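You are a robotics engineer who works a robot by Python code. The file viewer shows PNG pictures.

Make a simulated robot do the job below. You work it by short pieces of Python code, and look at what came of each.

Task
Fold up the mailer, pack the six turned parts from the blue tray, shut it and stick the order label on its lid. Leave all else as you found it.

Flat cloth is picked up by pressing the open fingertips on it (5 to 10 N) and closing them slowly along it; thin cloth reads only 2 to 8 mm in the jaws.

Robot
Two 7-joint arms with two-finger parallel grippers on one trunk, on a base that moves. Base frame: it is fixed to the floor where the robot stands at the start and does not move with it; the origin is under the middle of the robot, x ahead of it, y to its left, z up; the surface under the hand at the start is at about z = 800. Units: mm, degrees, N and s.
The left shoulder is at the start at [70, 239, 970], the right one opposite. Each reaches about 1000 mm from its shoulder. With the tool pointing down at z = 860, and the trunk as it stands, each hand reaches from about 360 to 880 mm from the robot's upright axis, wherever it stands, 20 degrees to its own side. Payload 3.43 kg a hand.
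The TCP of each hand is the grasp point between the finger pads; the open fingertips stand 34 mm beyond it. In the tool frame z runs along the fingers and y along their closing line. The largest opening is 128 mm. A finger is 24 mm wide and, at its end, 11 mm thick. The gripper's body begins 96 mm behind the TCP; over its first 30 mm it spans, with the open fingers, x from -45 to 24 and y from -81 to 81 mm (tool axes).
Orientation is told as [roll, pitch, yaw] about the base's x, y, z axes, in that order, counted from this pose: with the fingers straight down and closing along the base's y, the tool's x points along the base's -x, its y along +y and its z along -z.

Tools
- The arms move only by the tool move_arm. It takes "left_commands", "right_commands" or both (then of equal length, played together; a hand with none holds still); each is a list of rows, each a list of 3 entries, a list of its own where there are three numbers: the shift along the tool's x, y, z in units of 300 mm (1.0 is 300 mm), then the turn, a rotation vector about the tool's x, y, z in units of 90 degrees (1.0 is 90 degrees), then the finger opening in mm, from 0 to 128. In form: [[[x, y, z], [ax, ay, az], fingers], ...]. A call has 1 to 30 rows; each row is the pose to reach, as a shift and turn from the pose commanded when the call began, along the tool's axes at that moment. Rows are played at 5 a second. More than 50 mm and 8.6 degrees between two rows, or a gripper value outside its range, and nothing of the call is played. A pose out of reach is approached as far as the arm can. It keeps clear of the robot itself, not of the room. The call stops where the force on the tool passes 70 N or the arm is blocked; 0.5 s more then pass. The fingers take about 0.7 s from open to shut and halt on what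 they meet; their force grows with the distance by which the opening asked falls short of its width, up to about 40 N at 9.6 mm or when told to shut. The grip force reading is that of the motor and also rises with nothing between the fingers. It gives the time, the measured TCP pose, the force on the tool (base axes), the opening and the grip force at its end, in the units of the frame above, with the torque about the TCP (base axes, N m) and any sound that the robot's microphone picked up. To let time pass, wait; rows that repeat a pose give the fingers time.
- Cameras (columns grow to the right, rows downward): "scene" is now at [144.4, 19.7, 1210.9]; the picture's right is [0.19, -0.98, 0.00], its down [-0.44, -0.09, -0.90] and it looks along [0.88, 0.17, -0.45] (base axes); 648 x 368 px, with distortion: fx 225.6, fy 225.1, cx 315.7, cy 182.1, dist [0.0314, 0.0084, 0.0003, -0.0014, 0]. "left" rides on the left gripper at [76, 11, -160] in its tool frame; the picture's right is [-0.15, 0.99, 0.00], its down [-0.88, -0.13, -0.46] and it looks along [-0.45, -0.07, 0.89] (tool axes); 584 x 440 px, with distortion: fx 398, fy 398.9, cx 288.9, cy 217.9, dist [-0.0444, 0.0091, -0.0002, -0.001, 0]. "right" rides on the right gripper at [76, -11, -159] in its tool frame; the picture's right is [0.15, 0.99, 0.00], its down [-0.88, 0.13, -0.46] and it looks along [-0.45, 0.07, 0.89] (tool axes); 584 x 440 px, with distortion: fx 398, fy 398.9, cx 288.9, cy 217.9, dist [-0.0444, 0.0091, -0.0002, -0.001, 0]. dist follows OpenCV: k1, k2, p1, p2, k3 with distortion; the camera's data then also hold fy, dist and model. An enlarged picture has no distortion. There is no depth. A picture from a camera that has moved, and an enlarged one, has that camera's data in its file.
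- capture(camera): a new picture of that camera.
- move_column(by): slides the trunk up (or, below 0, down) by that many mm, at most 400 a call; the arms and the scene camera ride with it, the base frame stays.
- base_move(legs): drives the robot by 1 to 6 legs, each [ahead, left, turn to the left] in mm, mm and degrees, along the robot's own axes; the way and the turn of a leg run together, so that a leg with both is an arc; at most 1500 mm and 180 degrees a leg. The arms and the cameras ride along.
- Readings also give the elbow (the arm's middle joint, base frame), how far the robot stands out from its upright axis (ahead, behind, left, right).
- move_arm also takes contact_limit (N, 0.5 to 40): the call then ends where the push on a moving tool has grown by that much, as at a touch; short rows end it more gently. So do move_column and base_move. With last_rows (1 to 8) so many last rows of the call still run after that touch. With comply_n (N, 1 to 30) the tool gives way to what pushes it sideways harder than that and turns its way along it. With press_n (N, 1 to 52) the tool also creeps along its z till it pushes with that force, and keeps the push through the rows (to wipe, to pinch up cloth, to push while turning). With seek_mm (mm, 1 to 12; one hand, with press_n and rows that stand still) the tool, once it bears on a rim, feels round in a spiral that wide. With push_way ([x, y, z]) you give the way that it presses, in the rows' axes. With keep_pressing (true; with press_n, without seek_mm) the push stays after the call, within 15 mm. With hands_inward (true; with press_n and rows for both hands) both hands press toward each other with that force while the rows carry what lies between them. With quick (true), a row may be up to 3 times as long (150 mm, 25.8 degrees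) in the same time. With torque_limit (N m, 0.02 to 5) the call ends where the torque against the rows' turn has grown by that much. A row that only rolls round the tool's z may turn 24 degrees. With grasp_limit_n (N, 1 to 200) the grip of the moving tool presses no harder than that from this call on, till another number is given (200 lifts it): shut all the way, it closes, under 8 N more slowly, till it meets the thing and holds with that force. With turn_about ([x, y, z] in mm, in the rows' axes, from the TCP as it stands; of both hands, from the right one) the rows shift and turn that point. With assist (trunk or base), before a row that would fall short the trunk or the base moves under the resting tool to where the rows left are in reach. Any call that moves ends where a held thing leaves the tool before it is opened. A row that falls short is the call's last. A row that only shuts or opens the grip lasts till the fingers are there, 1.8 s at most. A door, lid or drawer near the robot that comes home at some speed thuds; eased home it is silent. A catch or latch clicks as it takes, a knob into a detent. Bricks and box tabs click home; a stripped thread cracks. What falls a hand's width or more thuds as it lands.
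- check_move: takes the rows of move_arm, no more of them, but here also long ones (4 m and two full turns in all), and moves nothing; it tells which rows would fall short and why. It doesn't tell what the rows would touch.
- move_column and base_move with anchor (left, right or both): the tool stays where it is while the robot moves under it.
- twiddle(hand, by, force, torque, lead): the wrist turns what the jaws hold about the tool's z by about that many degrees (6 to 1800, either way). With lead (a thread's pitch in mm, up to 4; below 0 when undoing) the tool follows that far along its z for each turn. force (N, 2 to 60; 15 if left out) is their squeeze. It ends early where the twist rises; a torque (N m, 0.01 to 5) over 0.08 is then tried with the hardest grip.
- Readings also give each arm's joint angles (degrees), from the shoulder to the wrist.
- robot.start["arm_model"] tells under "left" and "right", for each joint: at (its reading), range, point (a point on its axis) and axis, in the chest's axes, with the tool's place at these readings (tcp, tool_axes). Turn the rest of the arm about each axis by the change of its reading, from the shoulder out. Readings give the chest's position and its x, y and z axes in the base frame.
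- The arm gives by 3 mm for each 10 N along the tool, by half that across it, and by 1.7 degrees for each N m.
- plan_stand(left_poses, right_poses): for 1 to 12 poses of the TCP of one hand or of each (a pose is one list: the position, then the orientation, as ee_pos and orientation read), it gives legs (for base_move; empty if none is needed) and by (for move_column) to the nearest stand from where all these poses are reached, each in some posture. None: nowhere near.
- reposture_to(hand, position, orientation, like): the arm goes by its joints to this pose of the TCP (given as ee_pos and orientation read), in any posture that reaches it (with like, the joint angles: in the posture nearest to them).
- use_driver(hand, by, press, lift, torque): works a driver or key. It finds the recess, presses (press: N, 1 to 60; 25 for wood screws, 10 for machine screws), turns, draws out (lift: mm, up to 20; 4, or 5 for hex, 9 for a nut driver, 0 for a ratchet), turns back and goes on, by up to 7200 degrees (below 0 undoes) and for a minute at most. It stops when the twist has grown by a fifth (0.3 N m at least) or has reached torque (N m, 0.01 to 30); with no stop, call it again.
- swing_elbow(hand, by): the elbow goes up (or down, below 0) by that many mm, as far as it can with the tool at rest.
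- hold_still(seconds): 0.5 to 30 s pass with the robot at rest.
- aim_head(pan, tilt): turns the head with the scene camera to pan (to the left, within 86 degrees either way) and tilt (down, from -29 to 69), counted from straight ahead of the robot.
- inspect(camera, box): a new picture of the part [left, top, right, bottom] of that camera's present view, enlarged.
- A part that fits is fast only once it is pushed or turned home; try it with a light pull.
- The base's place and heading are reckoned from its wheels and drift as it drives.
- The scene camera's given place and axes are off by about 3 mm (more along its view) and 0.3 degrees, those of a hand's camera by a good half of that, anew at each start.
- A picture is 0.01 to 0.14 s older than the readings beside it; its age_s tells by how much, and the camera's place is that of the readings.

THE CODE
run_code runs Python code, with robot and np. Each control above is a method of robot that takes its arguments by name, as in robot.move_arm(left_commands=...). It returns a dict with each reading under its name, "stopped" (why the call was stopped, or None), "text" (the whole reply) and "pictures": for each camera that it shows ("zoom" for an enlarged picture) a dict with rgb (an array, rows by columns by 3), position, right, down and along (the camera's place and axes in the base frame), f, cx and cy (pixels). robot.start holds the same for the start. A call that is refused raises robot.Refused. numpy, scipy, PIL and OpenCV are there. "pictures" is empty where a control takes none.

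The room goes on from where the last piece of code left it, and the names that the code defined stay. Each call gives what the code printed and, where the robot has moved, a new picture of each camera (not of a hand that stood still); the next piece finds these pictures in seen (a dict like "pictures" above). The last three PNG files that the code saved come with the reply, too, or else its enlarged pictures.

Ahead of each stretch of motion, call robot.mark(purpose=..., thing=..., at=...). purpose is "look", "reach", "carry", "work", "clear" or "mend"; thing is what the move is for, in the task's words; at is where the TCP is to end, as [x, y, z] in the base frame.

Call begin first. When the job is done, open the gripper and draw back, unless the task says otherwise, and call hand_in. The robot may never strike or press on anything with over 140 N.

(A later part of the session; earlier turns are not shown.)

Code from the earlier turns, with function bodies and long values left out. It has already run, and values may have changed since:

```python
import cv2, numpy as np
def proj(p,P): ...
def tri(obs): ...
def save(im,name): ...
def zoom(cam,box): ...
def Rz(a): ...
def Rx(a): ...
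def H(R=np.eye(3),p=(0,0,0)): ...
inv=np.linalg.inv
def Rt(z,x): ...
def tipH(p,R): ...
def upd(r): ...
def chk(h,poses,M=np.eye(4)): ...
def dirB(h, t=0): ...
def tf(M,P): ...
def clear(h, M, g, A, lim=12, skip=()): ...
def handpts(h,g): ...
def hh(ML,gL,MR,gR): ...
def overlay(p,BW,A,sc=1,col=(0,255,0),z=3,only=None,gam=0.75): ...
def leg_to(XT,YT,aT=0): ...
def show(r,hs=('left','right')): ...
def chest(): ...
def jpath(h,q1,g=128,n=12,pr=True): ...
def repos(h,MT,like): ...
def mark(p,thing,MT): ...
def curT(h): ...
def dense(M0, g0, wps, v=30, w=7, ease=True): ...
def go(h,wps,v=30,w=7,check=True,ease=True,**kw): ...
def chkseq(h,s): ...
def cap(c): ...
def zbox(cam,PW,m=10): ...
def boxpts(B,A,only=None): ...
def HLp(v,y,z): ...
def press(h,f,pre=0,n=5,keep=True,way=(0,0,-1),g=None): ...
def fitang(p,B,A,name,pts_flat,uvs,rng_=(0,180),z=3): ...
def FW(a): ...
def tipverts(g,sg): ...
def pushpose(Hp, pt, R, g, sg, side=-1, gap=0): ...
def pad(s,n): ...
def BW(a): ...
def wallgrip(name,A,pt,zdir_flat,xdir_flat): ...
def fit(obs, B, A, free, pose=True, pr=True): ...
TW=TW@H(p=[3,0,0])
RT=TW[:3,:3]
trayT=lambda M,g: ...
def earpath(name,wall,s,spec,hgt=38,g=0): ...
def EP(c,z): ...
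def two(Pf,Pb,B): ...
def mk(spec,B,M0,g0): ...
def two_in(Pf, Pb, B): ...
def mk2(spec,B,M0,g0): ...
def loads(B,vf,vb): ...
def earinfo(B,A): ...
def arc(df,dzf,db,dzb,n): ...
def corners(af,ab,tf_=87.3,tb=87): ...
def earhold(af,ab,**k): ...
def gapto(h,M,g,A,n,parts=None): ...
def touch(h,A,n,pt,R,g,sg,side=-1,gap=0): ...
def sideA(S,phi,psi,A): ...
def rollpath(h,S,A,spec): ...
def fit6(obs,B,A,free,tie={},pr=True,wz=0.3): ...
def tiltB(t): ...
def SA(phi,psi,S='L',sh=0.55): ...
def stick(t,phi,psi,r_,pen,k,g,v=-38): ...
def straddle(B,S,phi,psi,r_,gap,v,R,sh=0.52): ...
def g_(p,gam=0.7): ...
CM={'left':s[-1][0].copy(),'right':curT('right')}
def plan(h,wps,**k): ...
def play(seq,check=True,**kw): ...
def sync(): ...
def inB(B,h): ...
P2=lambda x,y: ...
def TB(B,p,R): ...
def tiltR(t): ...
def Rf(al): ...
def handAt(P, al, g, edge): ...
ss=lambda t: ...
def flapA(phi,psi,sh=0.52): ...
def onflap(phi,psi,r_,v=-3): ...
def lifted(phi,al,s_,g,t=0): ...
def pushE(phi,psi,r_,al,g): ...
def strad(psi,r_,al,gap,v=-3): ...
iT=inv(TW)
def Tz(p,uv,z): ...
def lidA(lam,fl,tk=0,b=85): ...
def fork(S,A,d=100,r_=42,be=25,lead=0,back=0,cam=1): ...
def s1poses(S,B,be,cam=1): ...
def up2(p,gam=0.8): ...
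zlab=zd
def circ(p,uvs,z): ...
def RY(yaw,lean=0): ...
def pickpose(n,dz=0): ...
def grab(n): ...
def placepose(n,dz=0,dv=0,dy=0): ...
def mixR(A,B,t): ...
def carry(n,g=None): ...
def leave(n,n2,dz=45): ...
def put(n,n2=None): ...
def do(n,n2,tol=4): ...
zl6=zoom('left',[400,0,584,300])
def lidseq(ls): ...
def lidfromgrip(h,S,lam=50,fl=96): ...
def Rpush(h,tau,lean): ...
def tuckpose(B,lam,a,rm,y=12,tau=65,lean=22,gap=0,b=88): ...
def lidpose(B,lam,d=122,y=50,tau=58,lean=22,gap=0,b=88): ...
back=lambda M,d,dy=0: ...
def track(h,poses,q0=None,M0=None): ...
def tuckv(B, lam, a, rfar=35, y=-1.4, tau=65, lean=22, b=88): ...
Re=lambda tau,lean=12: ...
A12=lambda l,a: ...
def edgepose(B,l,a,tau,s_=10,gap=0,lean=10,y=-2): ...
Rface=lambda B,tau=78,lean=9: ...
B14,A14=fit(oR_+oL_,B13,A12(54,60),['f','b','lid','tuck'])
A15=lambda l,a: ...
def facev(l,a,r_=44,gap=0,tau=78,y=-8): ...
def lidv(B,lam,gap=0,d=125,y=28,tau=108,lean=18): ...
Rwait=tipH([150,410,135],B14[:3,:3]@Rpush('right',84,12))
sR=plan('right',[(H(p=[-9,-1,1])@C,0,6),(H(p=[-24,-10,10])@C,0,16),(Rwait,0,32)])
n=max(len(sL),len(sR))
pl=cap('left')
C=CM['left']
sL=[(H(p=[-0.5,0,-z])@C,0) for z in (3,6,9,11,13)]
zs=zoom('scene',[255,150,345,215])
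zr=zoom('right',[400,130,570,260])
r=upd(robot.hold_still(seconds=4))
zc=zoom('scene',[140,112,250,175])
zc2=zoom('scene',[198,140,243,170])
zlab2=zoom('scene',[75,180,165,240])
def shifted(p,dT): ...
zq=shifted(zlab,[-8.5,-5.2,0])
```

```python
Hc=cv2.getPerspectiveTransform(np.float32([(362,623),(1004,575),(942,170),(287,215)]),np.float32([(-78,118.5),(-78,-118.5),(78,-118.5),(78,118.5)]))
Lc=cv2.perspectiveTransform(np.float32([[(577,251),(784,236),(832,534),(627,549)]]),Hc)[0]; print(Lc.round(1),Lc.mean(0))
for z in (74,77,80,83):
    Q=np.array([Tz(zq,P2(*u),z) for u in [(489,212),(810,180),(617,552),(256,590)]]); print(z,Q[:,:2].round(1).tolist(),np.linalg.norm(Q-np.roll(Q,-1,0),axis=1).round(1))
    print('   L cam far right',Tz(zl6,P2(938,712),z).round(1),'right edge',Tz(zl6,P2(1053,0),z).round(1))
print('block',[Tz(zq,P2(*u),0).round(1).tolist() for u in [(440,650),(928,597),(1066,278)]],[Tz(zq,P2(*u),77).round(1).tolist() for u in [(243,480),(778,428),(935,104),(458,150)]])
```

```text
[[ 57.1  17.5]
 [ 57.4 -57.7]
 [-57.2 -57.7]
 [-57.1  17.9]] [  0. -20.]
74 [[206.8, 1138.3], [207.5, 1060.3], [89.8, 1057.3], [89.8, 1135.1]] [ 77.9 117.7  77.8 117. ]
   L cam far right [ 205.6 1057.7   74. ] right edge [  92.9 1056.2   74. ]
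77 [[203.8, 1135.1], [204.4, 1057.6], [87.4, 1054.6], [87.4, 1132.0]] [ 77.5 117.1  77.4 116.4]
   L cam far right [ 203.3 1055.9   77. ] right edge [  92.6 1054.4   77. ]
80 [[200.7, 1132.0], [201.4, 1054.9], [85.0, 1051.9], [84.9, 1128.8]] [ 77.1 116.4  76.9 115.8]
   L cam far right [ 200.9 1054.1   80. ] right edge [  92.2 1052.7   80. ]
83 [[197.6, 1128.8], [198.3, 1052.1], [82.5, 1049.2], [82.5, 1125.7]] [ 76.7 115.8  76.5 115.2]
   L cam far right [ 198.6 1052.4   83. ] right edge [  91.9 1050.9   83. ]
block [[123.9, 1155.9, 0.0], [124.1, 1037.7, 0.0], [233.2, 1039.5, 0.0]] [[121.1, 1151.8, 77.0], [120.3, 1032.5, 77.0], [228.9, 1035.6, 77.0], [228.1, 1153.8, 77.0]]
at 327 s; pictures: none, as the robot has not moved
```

```python
def RH(hd,tl,cam=1): return Rt(dirB(hd,tl),cam*np.array([-np.sin(np.radians(hd)),np.cos(np.radians(hd)),0]))
C=CM['left']; Gl=tipH([105,1091.5,78],RH(1,0)); Gpre=tipH([58,1090.7,78],RH(1,0))
wL=[(H(p=[0,2,24])@C,0,14),(tipH([185,640,125],mixR(C,Gl,0.12)),6,36),(tipH([150,790,138],mixR(C,Gl,0.38)),16,40),(tipH([78,985,118],mixR(C,Gl,0.78)),30,40),(tipH([44,1076,86],mixR(C,Gl,0.98)),34,32),(Gpre,34,16)]
sL=plan('left',wL,w=8); print(len(sL))
Pl=B14@tipH([-38,-20,88],RH(0,10))
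Q,e=track('left',[m for m,g in sL]+[Gl,tipH([70,1080,125],RH(1,3)),tipH([90,800,135],RH(4,6)),H(p=[-10,0,30])@Pl,Pl]); print(Q[[0,5,10,14,len(sL)-1,-5,-4,-3,-2,-1]].round(),e.max())
print(chk('left',[m for m,g in sL[::2]]+[Gl,tipH([70,1080,125],RH(1,3)),tipH([90,800,135],RH(4,6)),H(p=[-10,0,30])@Pl,Pl],TW))
for M,g in sL:
    P=tf(M,handpts('left',g)); on=(P[:,0]>0)&(P[:,1]<1200); d=P[(P[:,0]>80)&(P[:,1]>1025)]
    print(tf(M,[0,0,34])[0].round(),'min z over table',P[on,2].min().round(),'over dispenser',d[:,2].min().round() if len(d) else '-')
```

```text
21
[[  82.   19.  -90.   80.   88.  -68.   66.]
 [  92.   32.  -98.  105.   72.  -76.   66.]
 [  94.   49. -115.  132.   33.  -85.   60.]
 [  89.   67. -134.  137.  -17.  -82.   48.]
 [  78.   76. -145.  111.  -68.  -76.   61.]
 [  79.   72. -143.  106.  -64.  -73.   62.]
 [  88.   83. -145.  119.  -63.  -63.   53.]
 [  75.   42. -130.  136.  -33. -108.   26.]
 [  71.    5. -110.  101.   -9. -106.   20.]
 [  69.    5. -111.   97.  -10. -102.   22.]] 5.320194102484841e-13
every row is in reach
[203. 561.  82.] min z over table 78.0 over dispenser -
[203. 562.  96.] min z over table 92.0 over dispenser -
[197. 589. 108.] min z over table 103.0 over dispenser -
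[189. 623. 119.] min z over table 115.0 over dispenser -
[181. 658. 126.] min z over table 122.0 over dispenser -
[173. 692. 129.] min z over table 125.0 over dispenser -
[165. 727. 132.] min z over table 125.0 over dispenser -
[157. 761. 135.] min z over table 126.0 over dispenser -
[148. 795. 137.] min z over table 126.0 over dispenser -
[138. 825. 134.] min z over table 119.0 over dispenser -
[128. 855. 131.] min z over table 113.0 over dispenser -
[117. 884. 127.] min z over table 108.0 over dispenser -
[106. 913. 125.] min z over table 103.0 over dispenser -
[ 95. 942. 122.] min z over table 98.0 over dispenser -
[ 84. 970. 119.] min z over table 93.0 over dispenser -
[ 74. 997. 114.] min z over table 87.0 over dispenser -
[  64. 1023.  105.] min z over table 77.0 over dispenser -
[  55. 1049.   96.] min z over table 66.0 over dispenser -
[  45. 1074.   87.] min z over table 54.0 over dispenser -
[  53. 1086.   81.] min z over table 47.0 over dispenser -
[  58. 1091.   78.] min z over table 44.0 over dispenser -
at 327 s; pictures: scene
```

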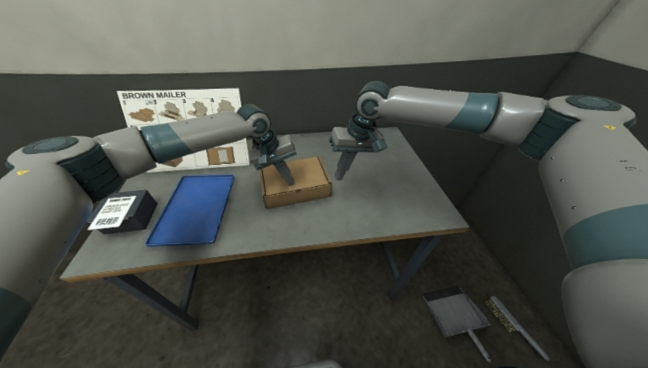

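```python
mark('reach','order label',Gl); r=play({'left':sL}); show(r)
pl=cap('left'); pr=cap('right'); zs=zoom('scene',[255,150,345,215]); save(up2(zs),'b.png'); save(up2(pl),'a.png'); zr=zoom('right',[400,130,570,260]); save(g_(zr),'c.png')
```

```text
t 333.0 stopped: None
left tipT [  60.5 1089.4   75.8] z [1.0, 0.02, -0.0] F [-0.3  0.2 -0.2] Tq [0.05, 0.03, 0.06] open 33.9 grip 0.1 q [59.0, 80.0, -122.0, 111.0, -70.0, -70.0, 58.0]
right tipT [150.4 412.9 133.7] z [0.08, 0.22, -0.97] F [-0.8  0.7 -0.8] Tq [0.02, -0.0, 0.01] open 0.0 grip 30.3 q [88.0, 40.0, -91.0, 100.0, 90.0, -74.0, 54.0]
  > left joints allow a turn about the tool's z of: [230.0, -110.0]
at 333 s; pictures: scene, left, b.png, a.png, c.png
```

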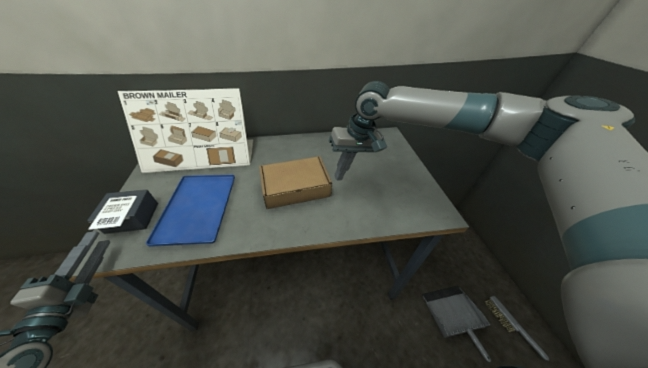

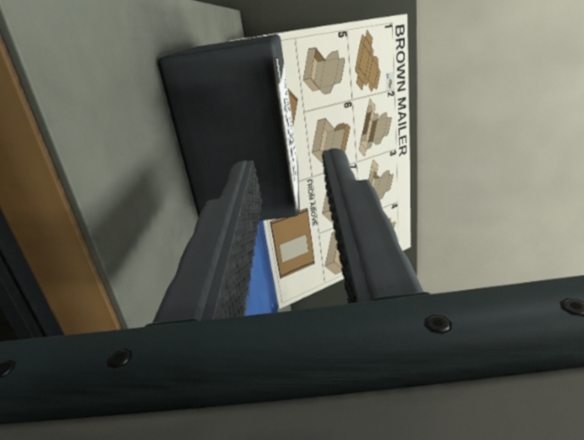

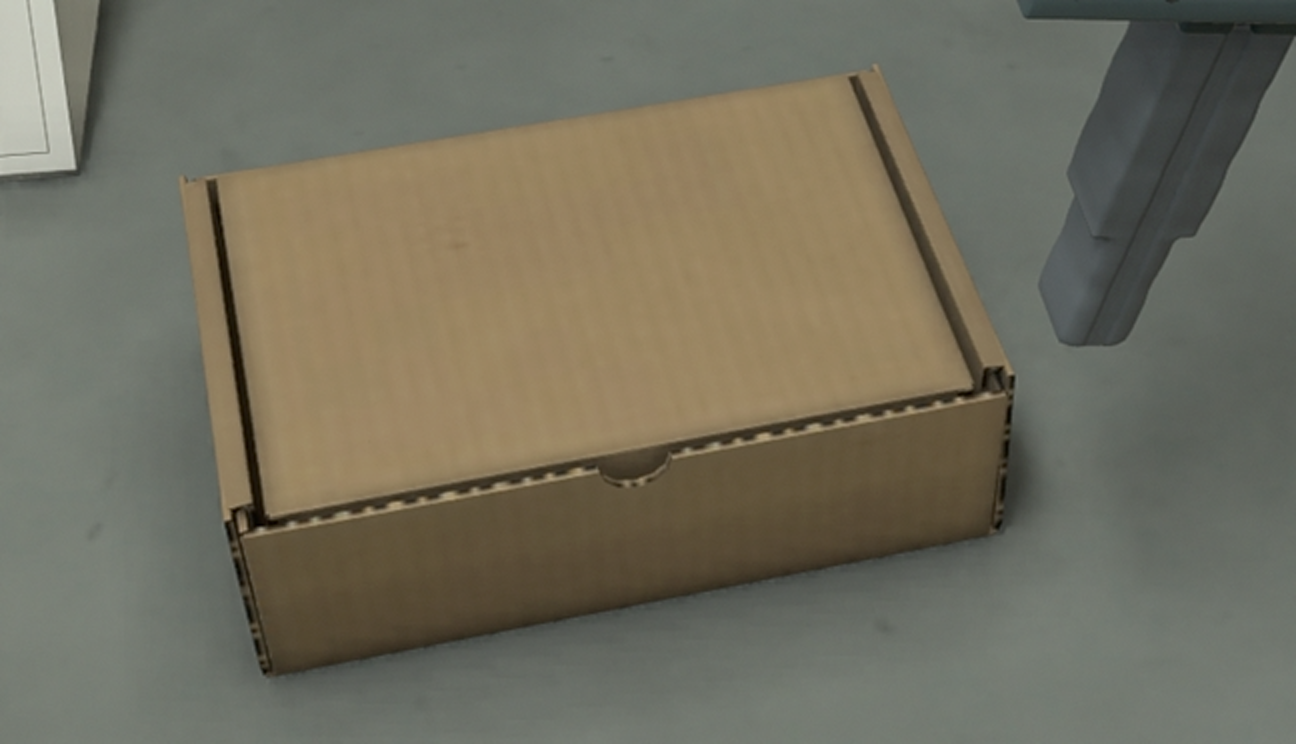

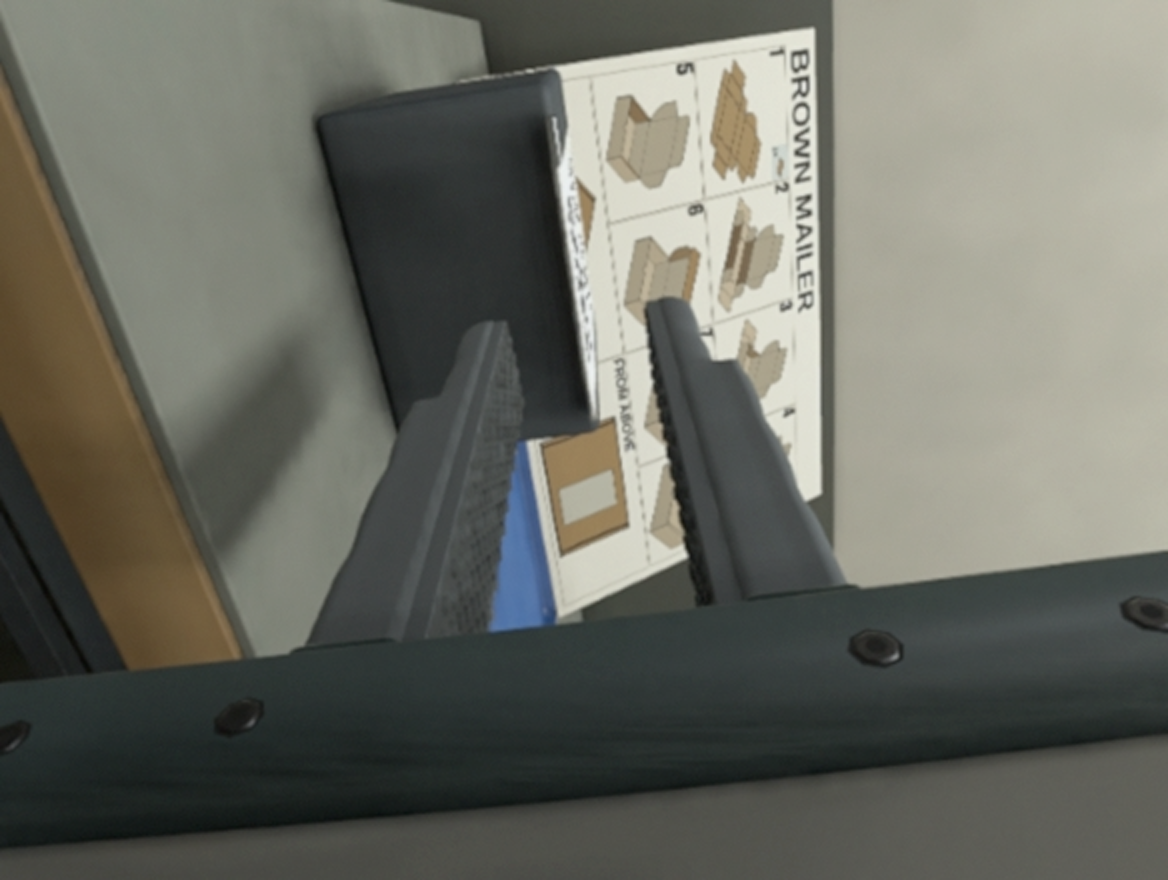

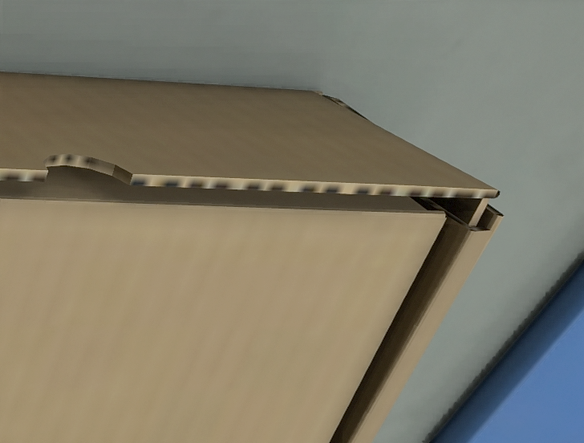

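```python
za=zoom('left',[230,40,350,230]); zb=zoom('scene',[60,185,150,270]); save(up2(za),'a.png')
im=up2(zb); M=curT('left')
for P in tf(TW@M,[[x,y,34] for x in (-12,12) for y in (17,28,-17,-28)]):
    u=(proj(zb,P)[0]+.5)*2-.5; cv2.circle(im,(int(u[0]),int(u[1])),3,(0,255,0),1)
save(im,'b.png')
```

```text
at 333 s; pictures: a.png, b.png
```

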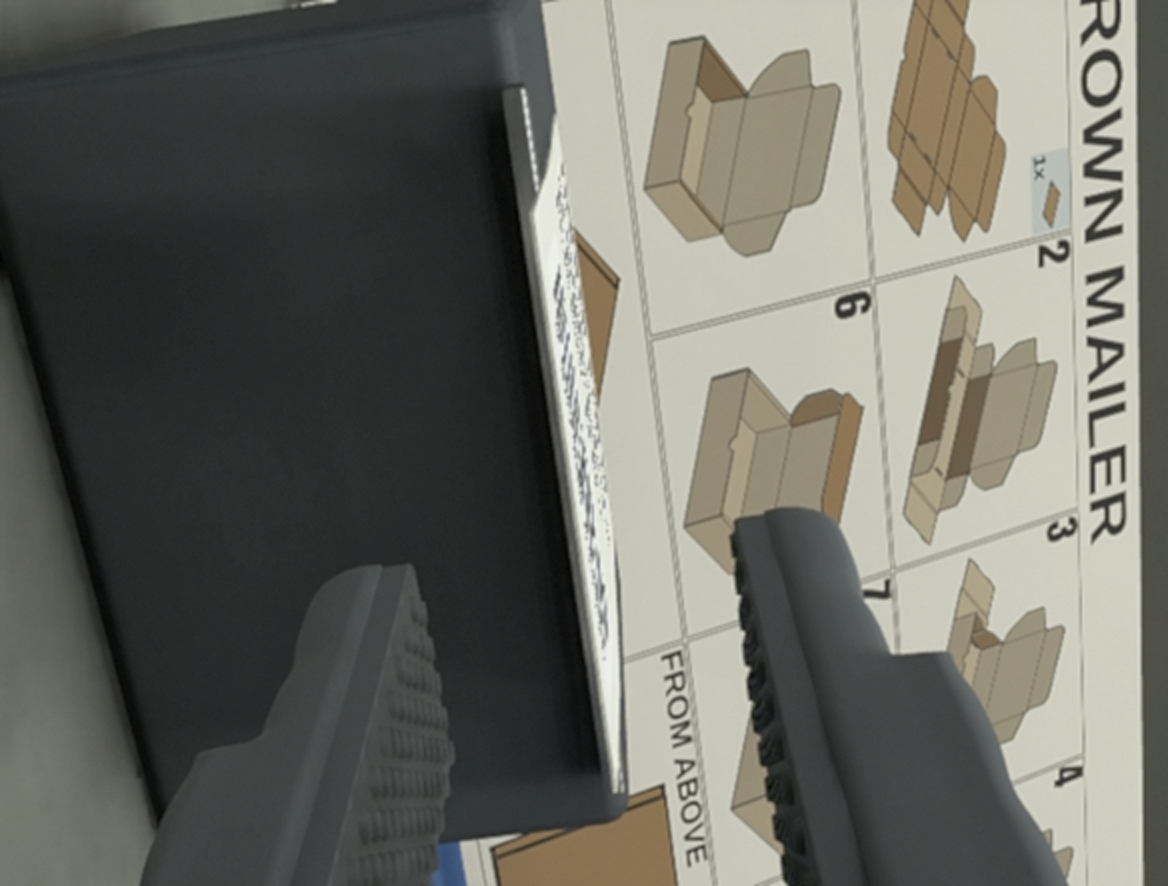

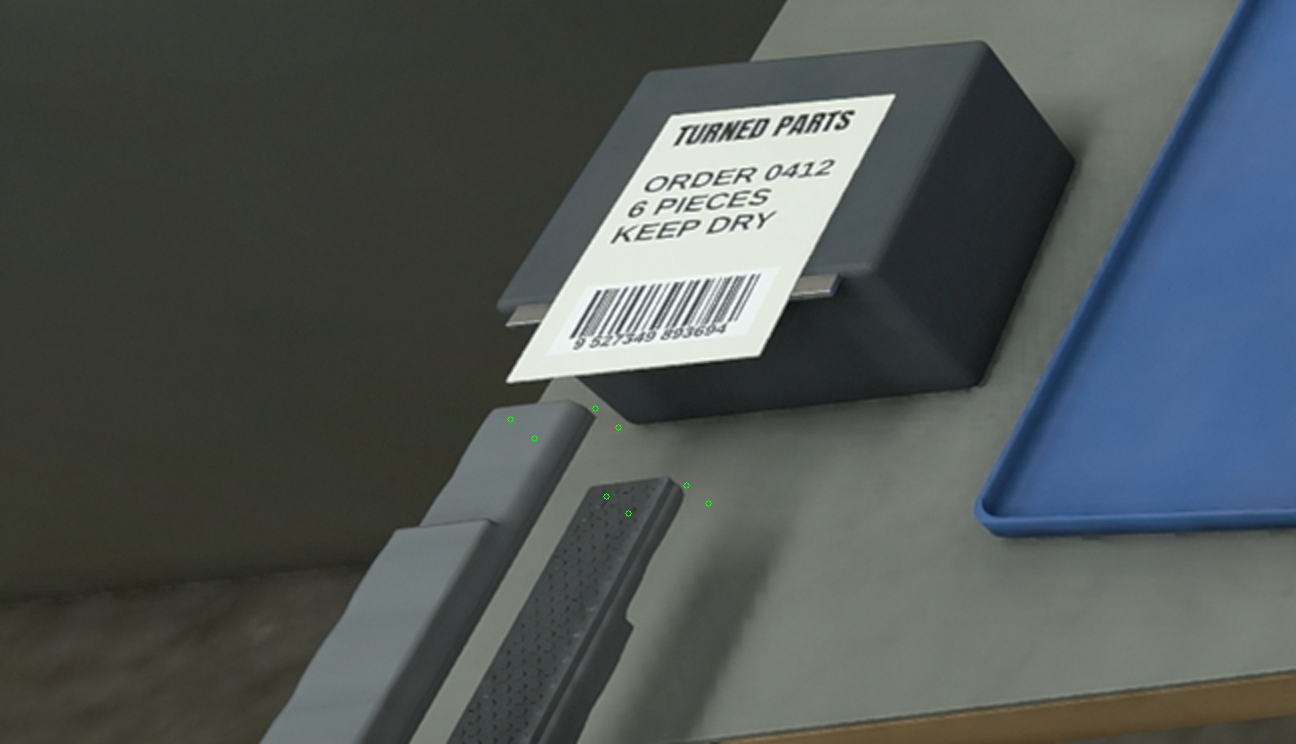

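```python
cs=[]
for a,b in [((531,212),(506,383)),((614,793),(760,357)),((557,115),(669,116)),((505,88),(506,326))]:
    X,e=tri([(za,P2(*a)),(zb,P2(b[0]+19,b[1]+9))]); cs.append(tf(iT,X)[0]); print(cs[-1].round(1),np.round(e,1))
zlab_=(cs[0][2]+cs[1][2])/2
print([Tz(zb,P2(u[0]+19,u[1]+9),zlab_).round(1).tolist() for u in [(669,116),(895,94),(760,357),(506,383),(835,292)]]); print((CM['left'][:3,3]-curT('left')[:3,3]).round(1))
```

```text
[  93.2 1131.9   75.2] [0.4 0.4]
[  93.5 1055.    74.9] [0.8 0.8]
[ 207.8 1132.9   76.4] [0.6 0.6]
[ 118.3 1144.7   73.4] [0.2 0.2]
[[208.7, 1133.4, 75.1], [209.1, 1055.9, 75.1], [92.7, 1053.9, 75.1], [93.0, 1131.4, 75.1], [117.2, 1040.4, 75.1]]
[-2.5  1.4  2.1]
at 333 s; pictures: none, as the robot has not moved
```

```python
Gl=tipH([109,1094.2,77],RH(0.9,0))
sL=plan('left',[(H(p=[-14,0,0])@Gl,26,22),(Gl,14,10)])+[(Gl,0)]*2
r=play({'left':sL}); show(r,['left']); Gm=curT('left')
za=zoom('left',[230,40,350,230]); save(up2(za),'a.png'); zb=zoom('scene',[60,175,160,255]); save(up2(zb),'b.png')
```

```text
t 335.1 stopped: None
left tipT [ 109.2 1094.8   74.6] z [1.0, 0.02, 0.0] F [0.9 0.7 3.4] Tq [0.17, -0.15, -0.06] open 0.2 grip 39.5 q [61.0, 76.0, -119.0, 106.0, -67.0, -65.0, 59.0]
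  > left joints allow a turn about the tool's z of: [230.0, -110.0]
at 335 s; pictures: scene, left, a.png, b.png
```

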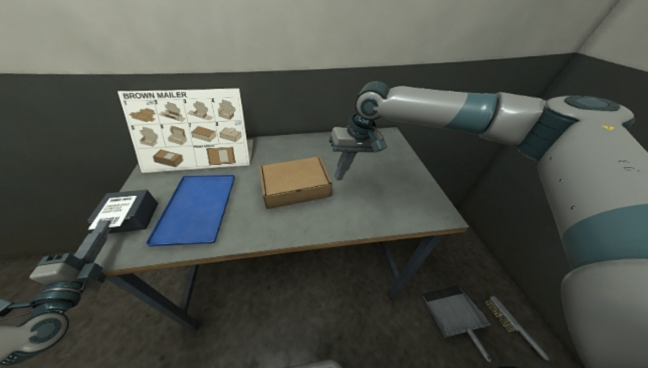

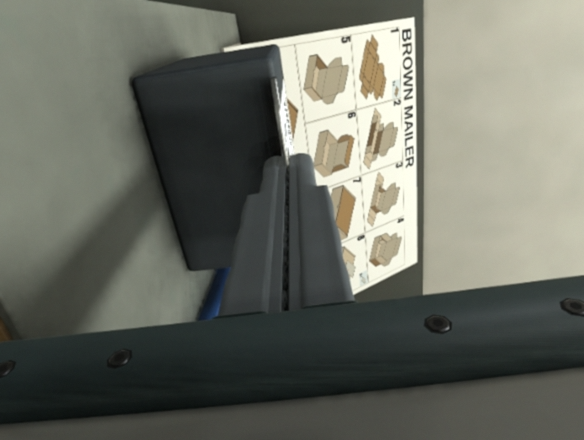

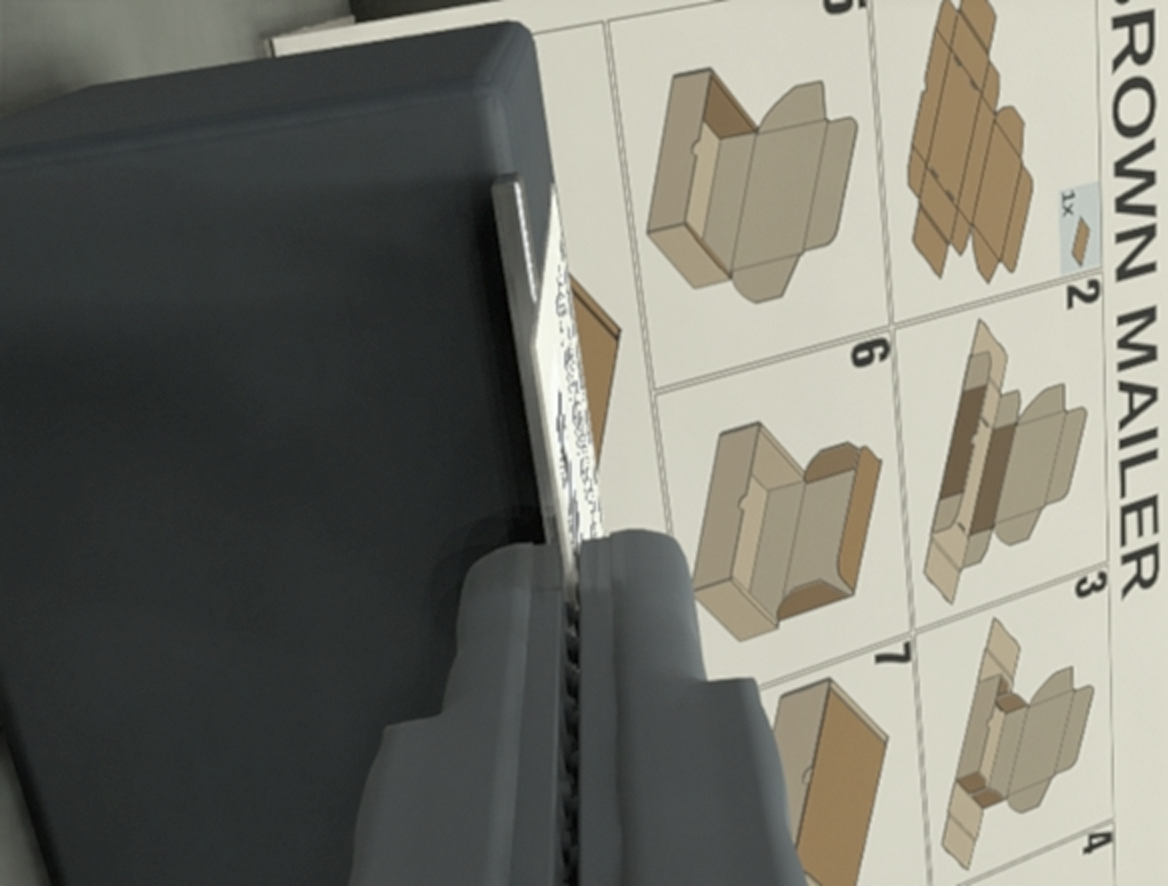

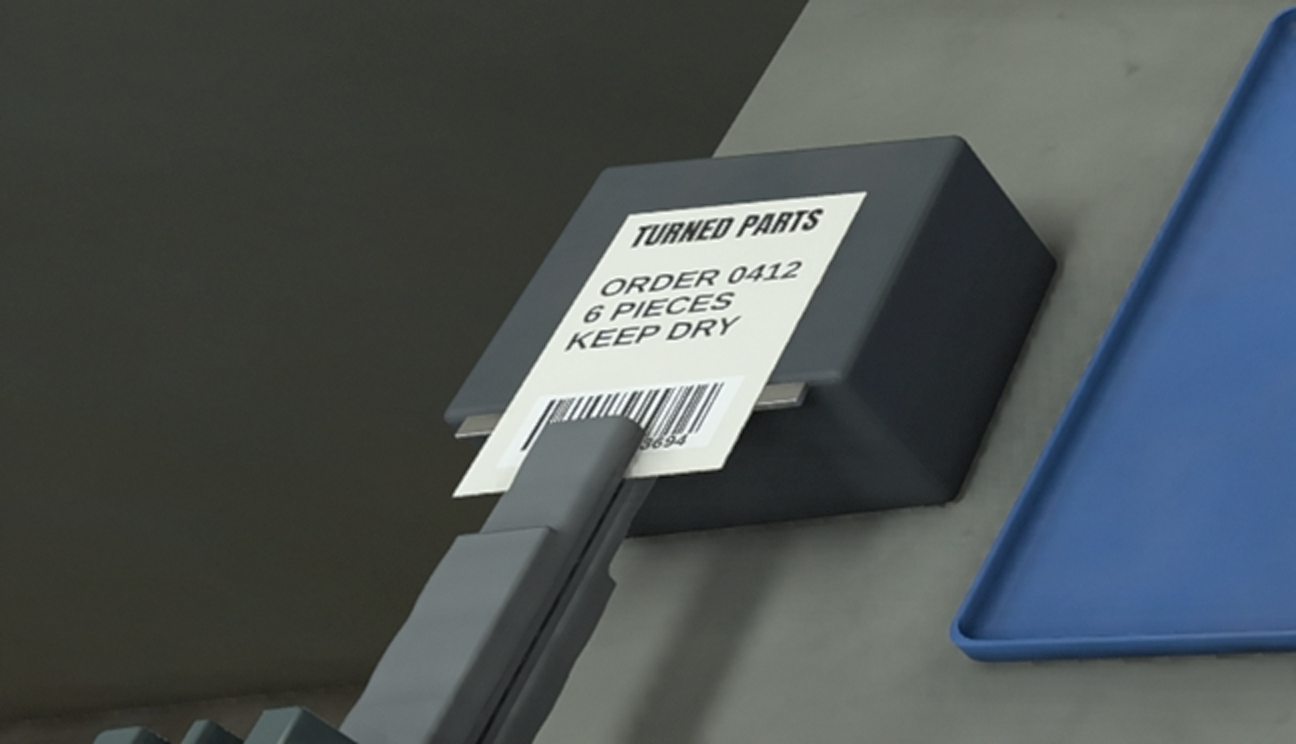

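```python
C=CM['left']; sL=[(H(p=[-x,0,z])@C,0) for x,z in [(1,4),(3,9),(6,14),(9,20),(13,26)]]
mark('carry','order label',B14@tipH([-41,-20,88],RH(0,8)))
r=play({'left':sL},contact_limit=14); show(r,['left'])
za=zoom('left',[200,20,380,230]); save(up2(za),'a.png'); zb=zoom('scene',[60,175,160,255]); save(up2(zb),'b.png')
```

```text
t 336.8 stopped: None
left tipT [  97.6 1095.    98.4] z [1.0, 0.02, -0.01] F [-0.1  0.3  0.3] Tq [-0.04, 0.01, -0.01] open 0.2 grip 39.3 q [62.0, 80.0, -118.0, 110.0, -67.0, -63.0, 57.0]
  > left joints allow a turn about the tool's z of: [230.0, -110.0]
at 337 s; pictures: scene, left, a.png, b.png
```

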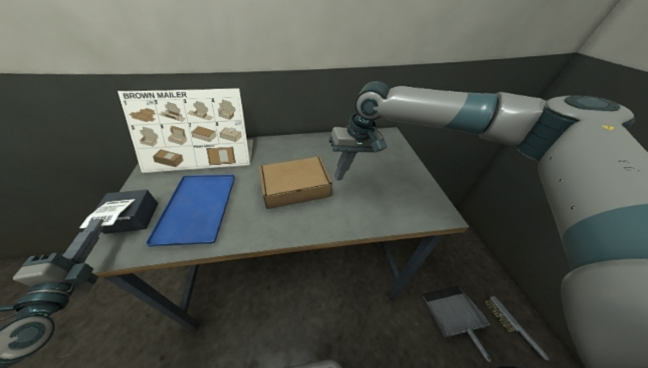

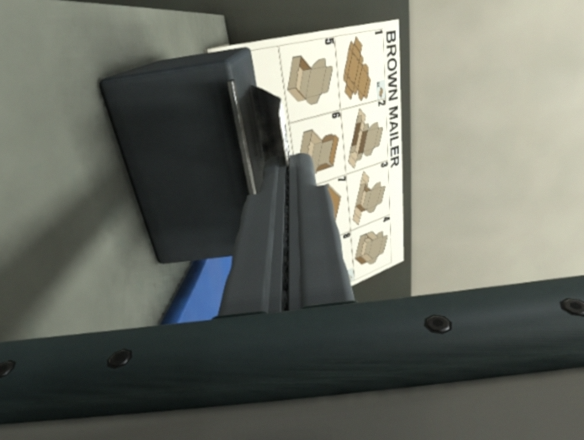

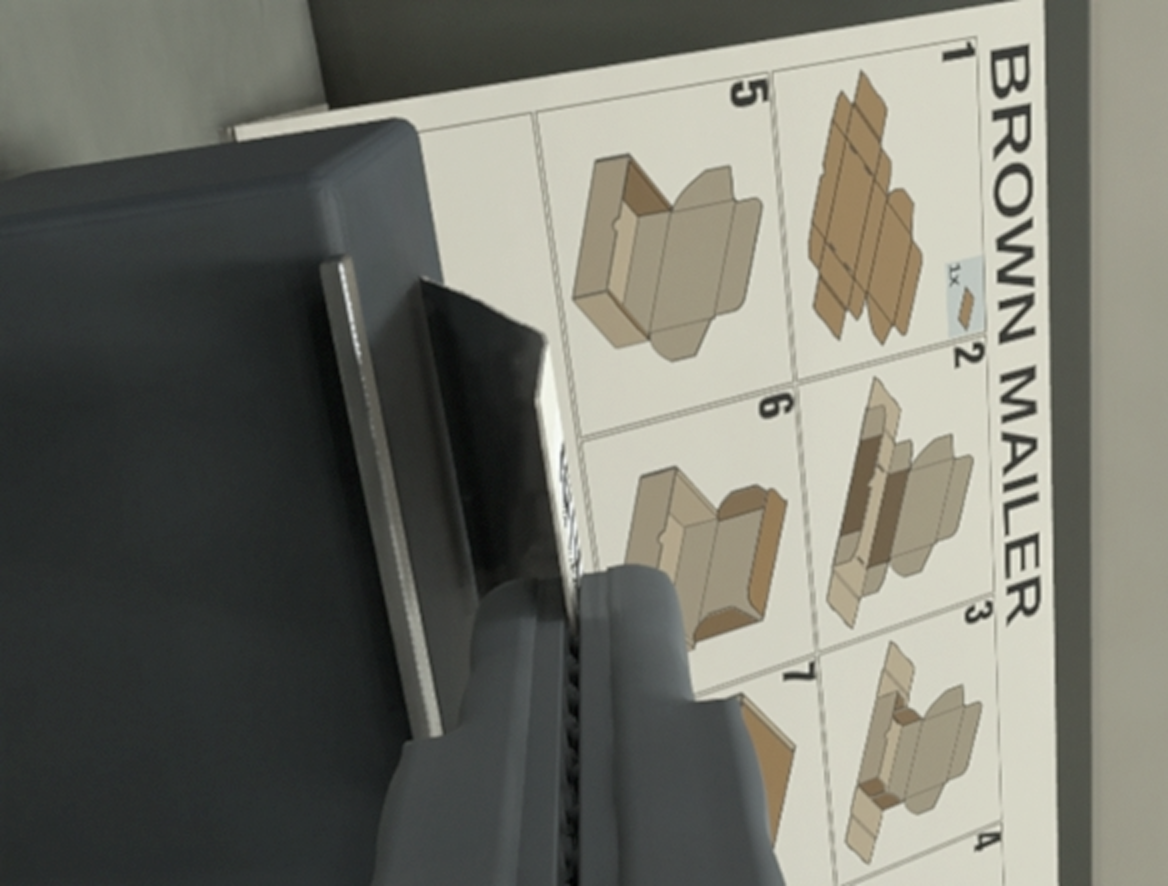

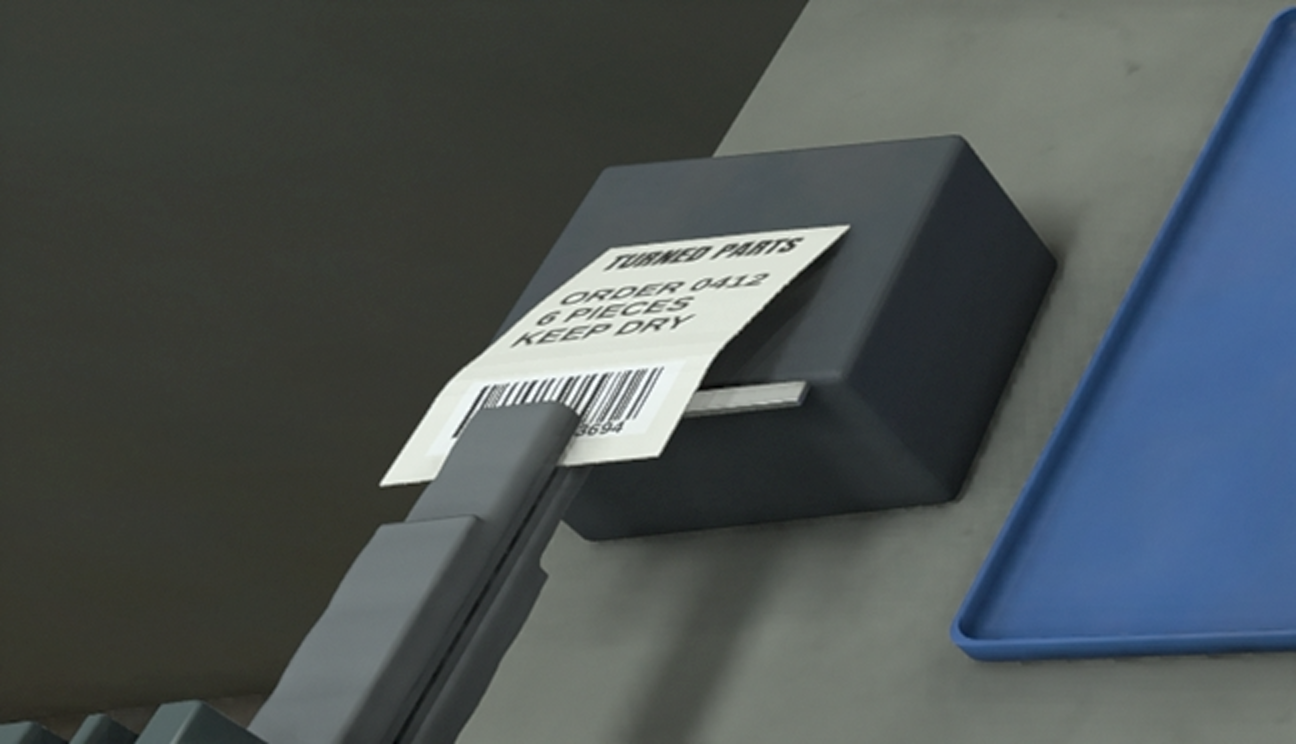

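```python
Ppre=B14@tipH([-41,-18.5,140],RH(0,2))
wL=[(tipH([92,1090,135],RH(1,0)),0,22),(tipH([105,1020,158],RH(1,0)),0,36),(tipH([160,800,160],RH(3,1)),0,42),(tipH([198,600,152],RH(6,2)),0,40),(Ppre,0,26)]
sL=plan('left',wL); print(len(sL),chkseq('left',sL),hh(Ppre,0,curT('right'),0))
r=play({'left':sL}); show(r)
pl=cap('left'); pr=cap('right'); zs=zoom('scene',[245,140,355,220]); save(up2(zs),'b.png'); save(up2(pl),'a.png'); save(up2(pr),'c.png')
```

```text
18 every row is in reach 68
t 341.7 stopped: None
left tipT [209.8 527.7 140.1] z [0.99, 0.11, -0.04] F [ 1.  -0.3 -0.9] Tq [0.01, -0.04, -0.03] open 0.2 grip 39.7 q [62.0, 7.0, -101.0, 100.0, -26.0, -104.0, 9.0]
right tipT [150.2 411.1 134. ] z [0.08, 0.22, -0.97] F [ 0.4  0.7 -0.1] Tq [-0.06, -0.01, 0.04] open 0.0 grip 30.4 q [88.0, 40.0, -91.0, 100.0, 90.0, -74.0, 54.0]
  > left joints allow a turn about the tool's z of: [230.0, -200.0]
at 342 s; pictures: scene, left, b.png, a.png, c.png
```

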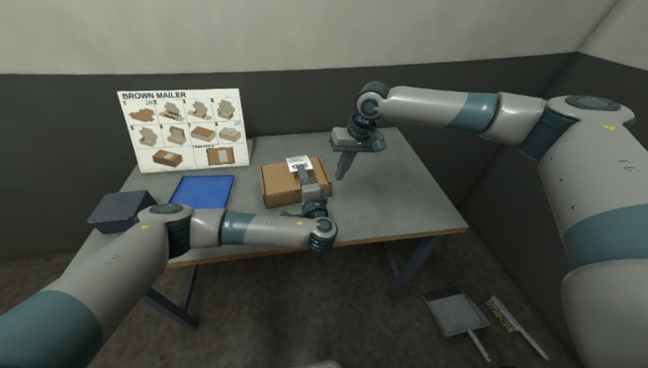

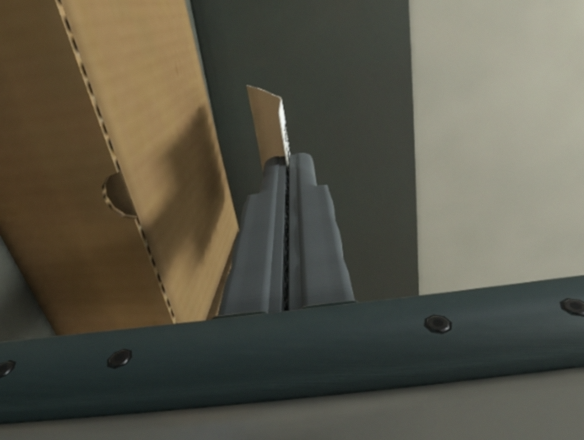

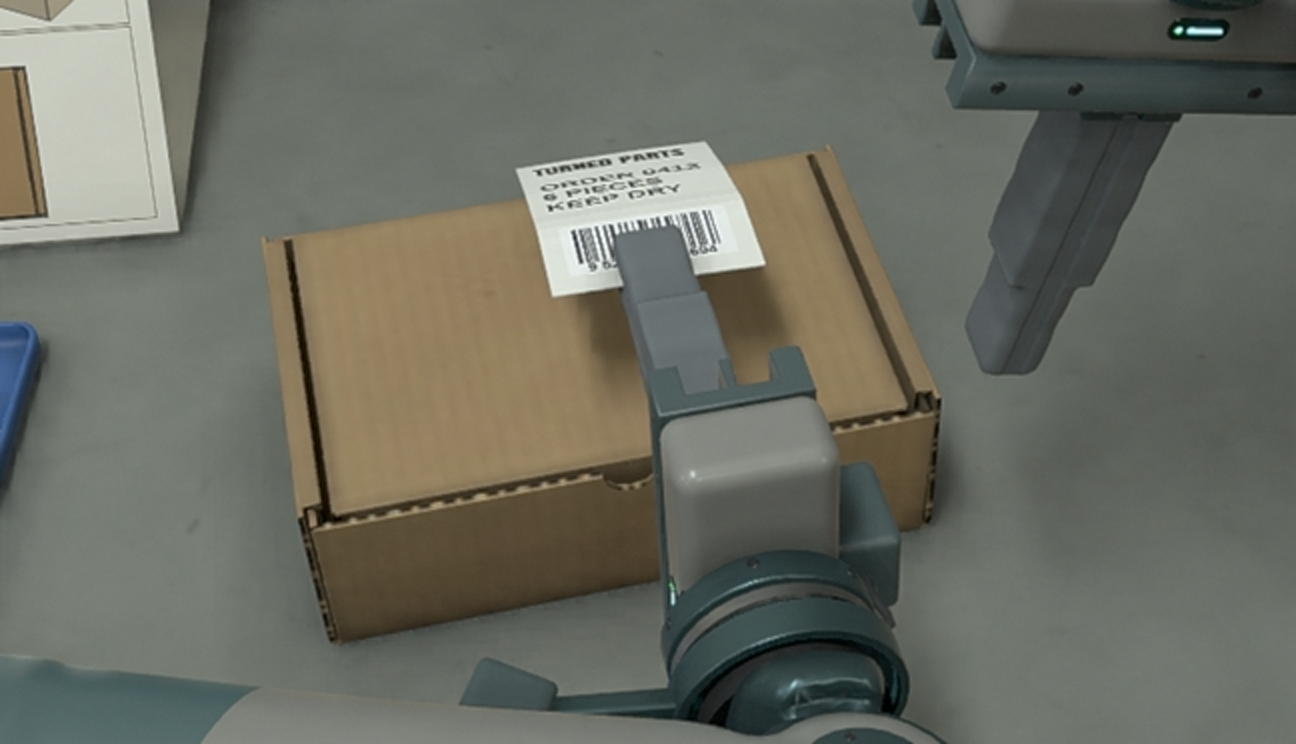

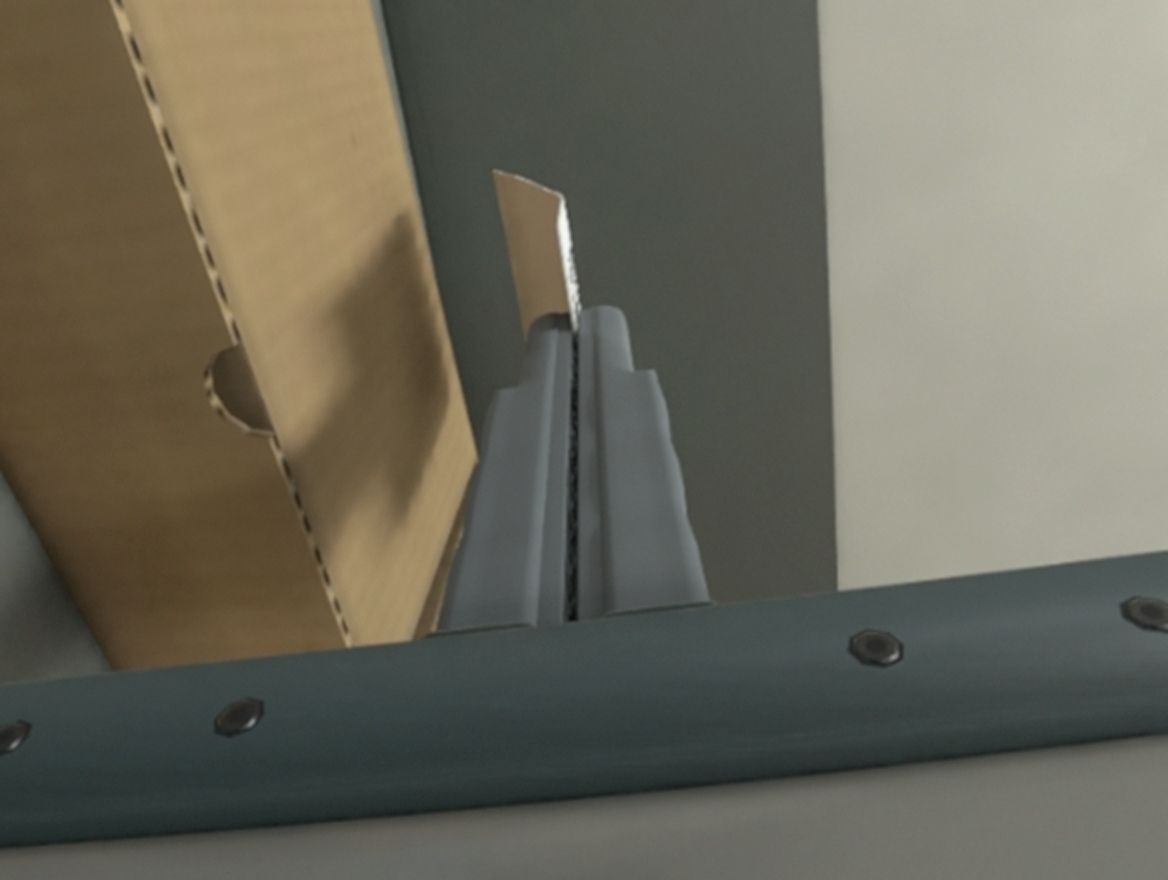

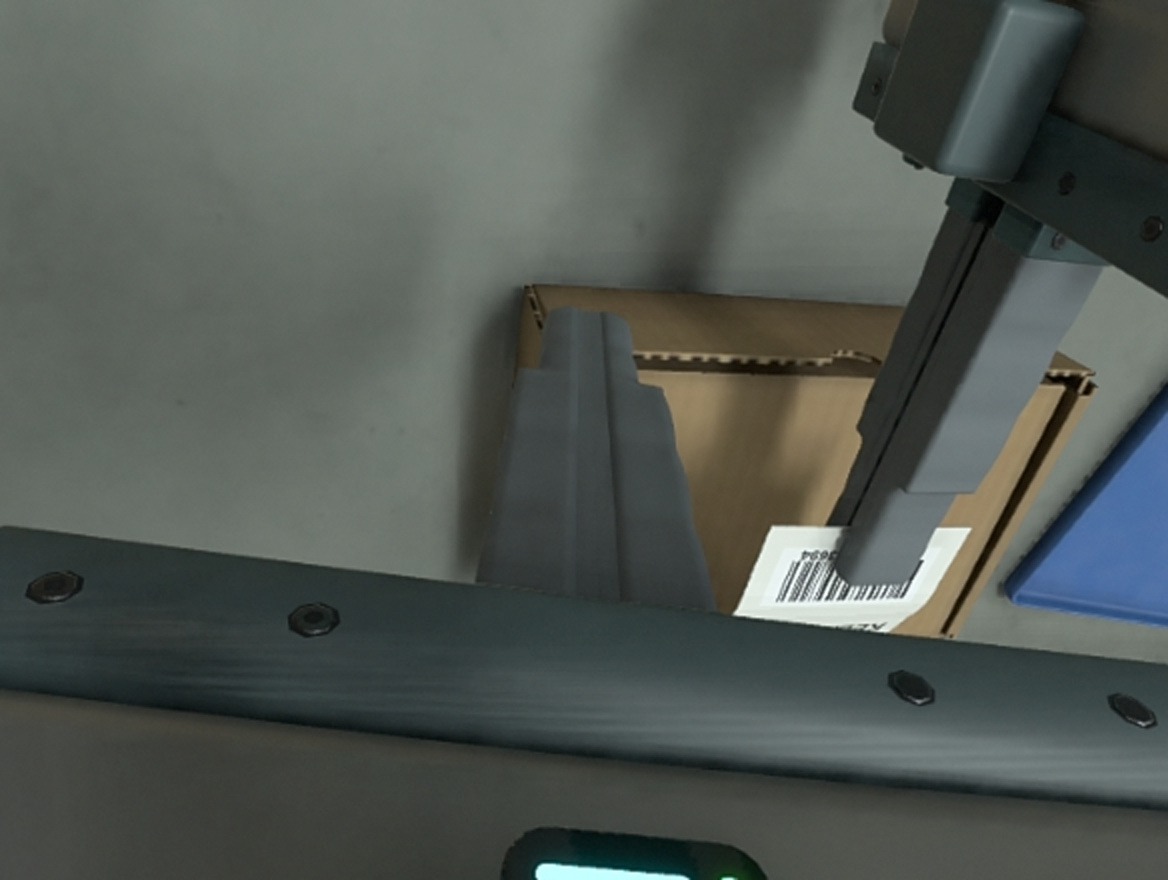

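```python
BB=H(Rz(7),[246.3,551.6,0]); zlid=lambda v:75.5-(74-v)*4.2/125
print((CM['left'][:3,3]-curT('left')[:3,3]).round(1))
Pl=BB@tipH([-42,-18.4,90],RH(0,8))
sL=plan('left',[(BB@tipH([-40.5,-18.4,112],RH(0,6)),0,12),(Pl,0,7)])
Rpr=Rt([np.sin(np.radians(1.9)),0,-1],[-1,0,0])
def prs(v,dz,y=-20): return BB@tipH([v,y,zlid(v)+dz],Rpr)
sR=plan('right',[(tipH([240,420,130],mixR(CM['right'],prs(40,0),0.5)),25,30),(BB@tipH([44,-80,118],Rpr),40,28),(prs(40,20),40,24)])
n=max(len(sL),len(sR)); print(len(sL),len(sR),[hh(a[0],0,b[0],b[1]) for a,b in zip(pad(sL,n),pad(sR,n))], clear('left',inv(BB)@Pl,0,A15(91.8,90),lim=10))
assert min(hh(a[0],0,b[0],b[1]) for a,b in zip(pad(sL,n),pad(sR,n)))>25
mark('carry','order label',Pl); r=play({'left':sL,'right':sR}); show(r)
pl=cap('left'); pr=cap('right'); zs=zoom('scene',[245,140,355,220]); save(up2(zs),'b.png'); save(up2(pl),'a.png')
im=overlay(pr,TW@BB,A15(91.8,90),2,z=0,only=['f','lid','sR','sL']); uv=(proj(pr,tf(TW@BB,[[v,y,zlid(v)] for v,y in [(57,17.7),(57,-57.7),(-57,-57.7),(-57,17.7)]]))+.5)*2-.5
cv2.polylines(im,[uv.round().astype(np.int32)],True,(255,0,0),1); save(im,'c.png')
```

```text
[-0.9  0.1 -0.1]
7 10 [75, 81, 78, 71, 63, 67, 75, 71, 69, 69] [('f', 'fin-', 6.2), ('lid', 'tip-', 7.6)]
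t 344.2 stopped: None
left tipT [209.  529.4  90.6] z [0.98, 0.12, -0.15] F [-0.1 -0.1 -0.9] Tq [0.0, 0.02, -0.02] open 0.2 grip 39.5 q [59.0, 7.0, -100.0, 96.0, -23.0, -100.0, 11.0]
right tipT [288.  537.1  93.8] z [0.03, 0.01, -1.0] F [-1.1 -1.  -0.2] Tq [-0.01, -0.02, 0.0] open 39.7 grip 0.0 q [87.0, 4.0, -94.0, 48.0, 89.0, -83.0, 37.0]
  > left joints allow a turn about the tool's z of: [230.0, -200.0]
  > right joints allow a turn about the tool's z of: [130.0, -200.0]
at 344 s; pictures: scene, right, left, b.png, a.png, c.png
```

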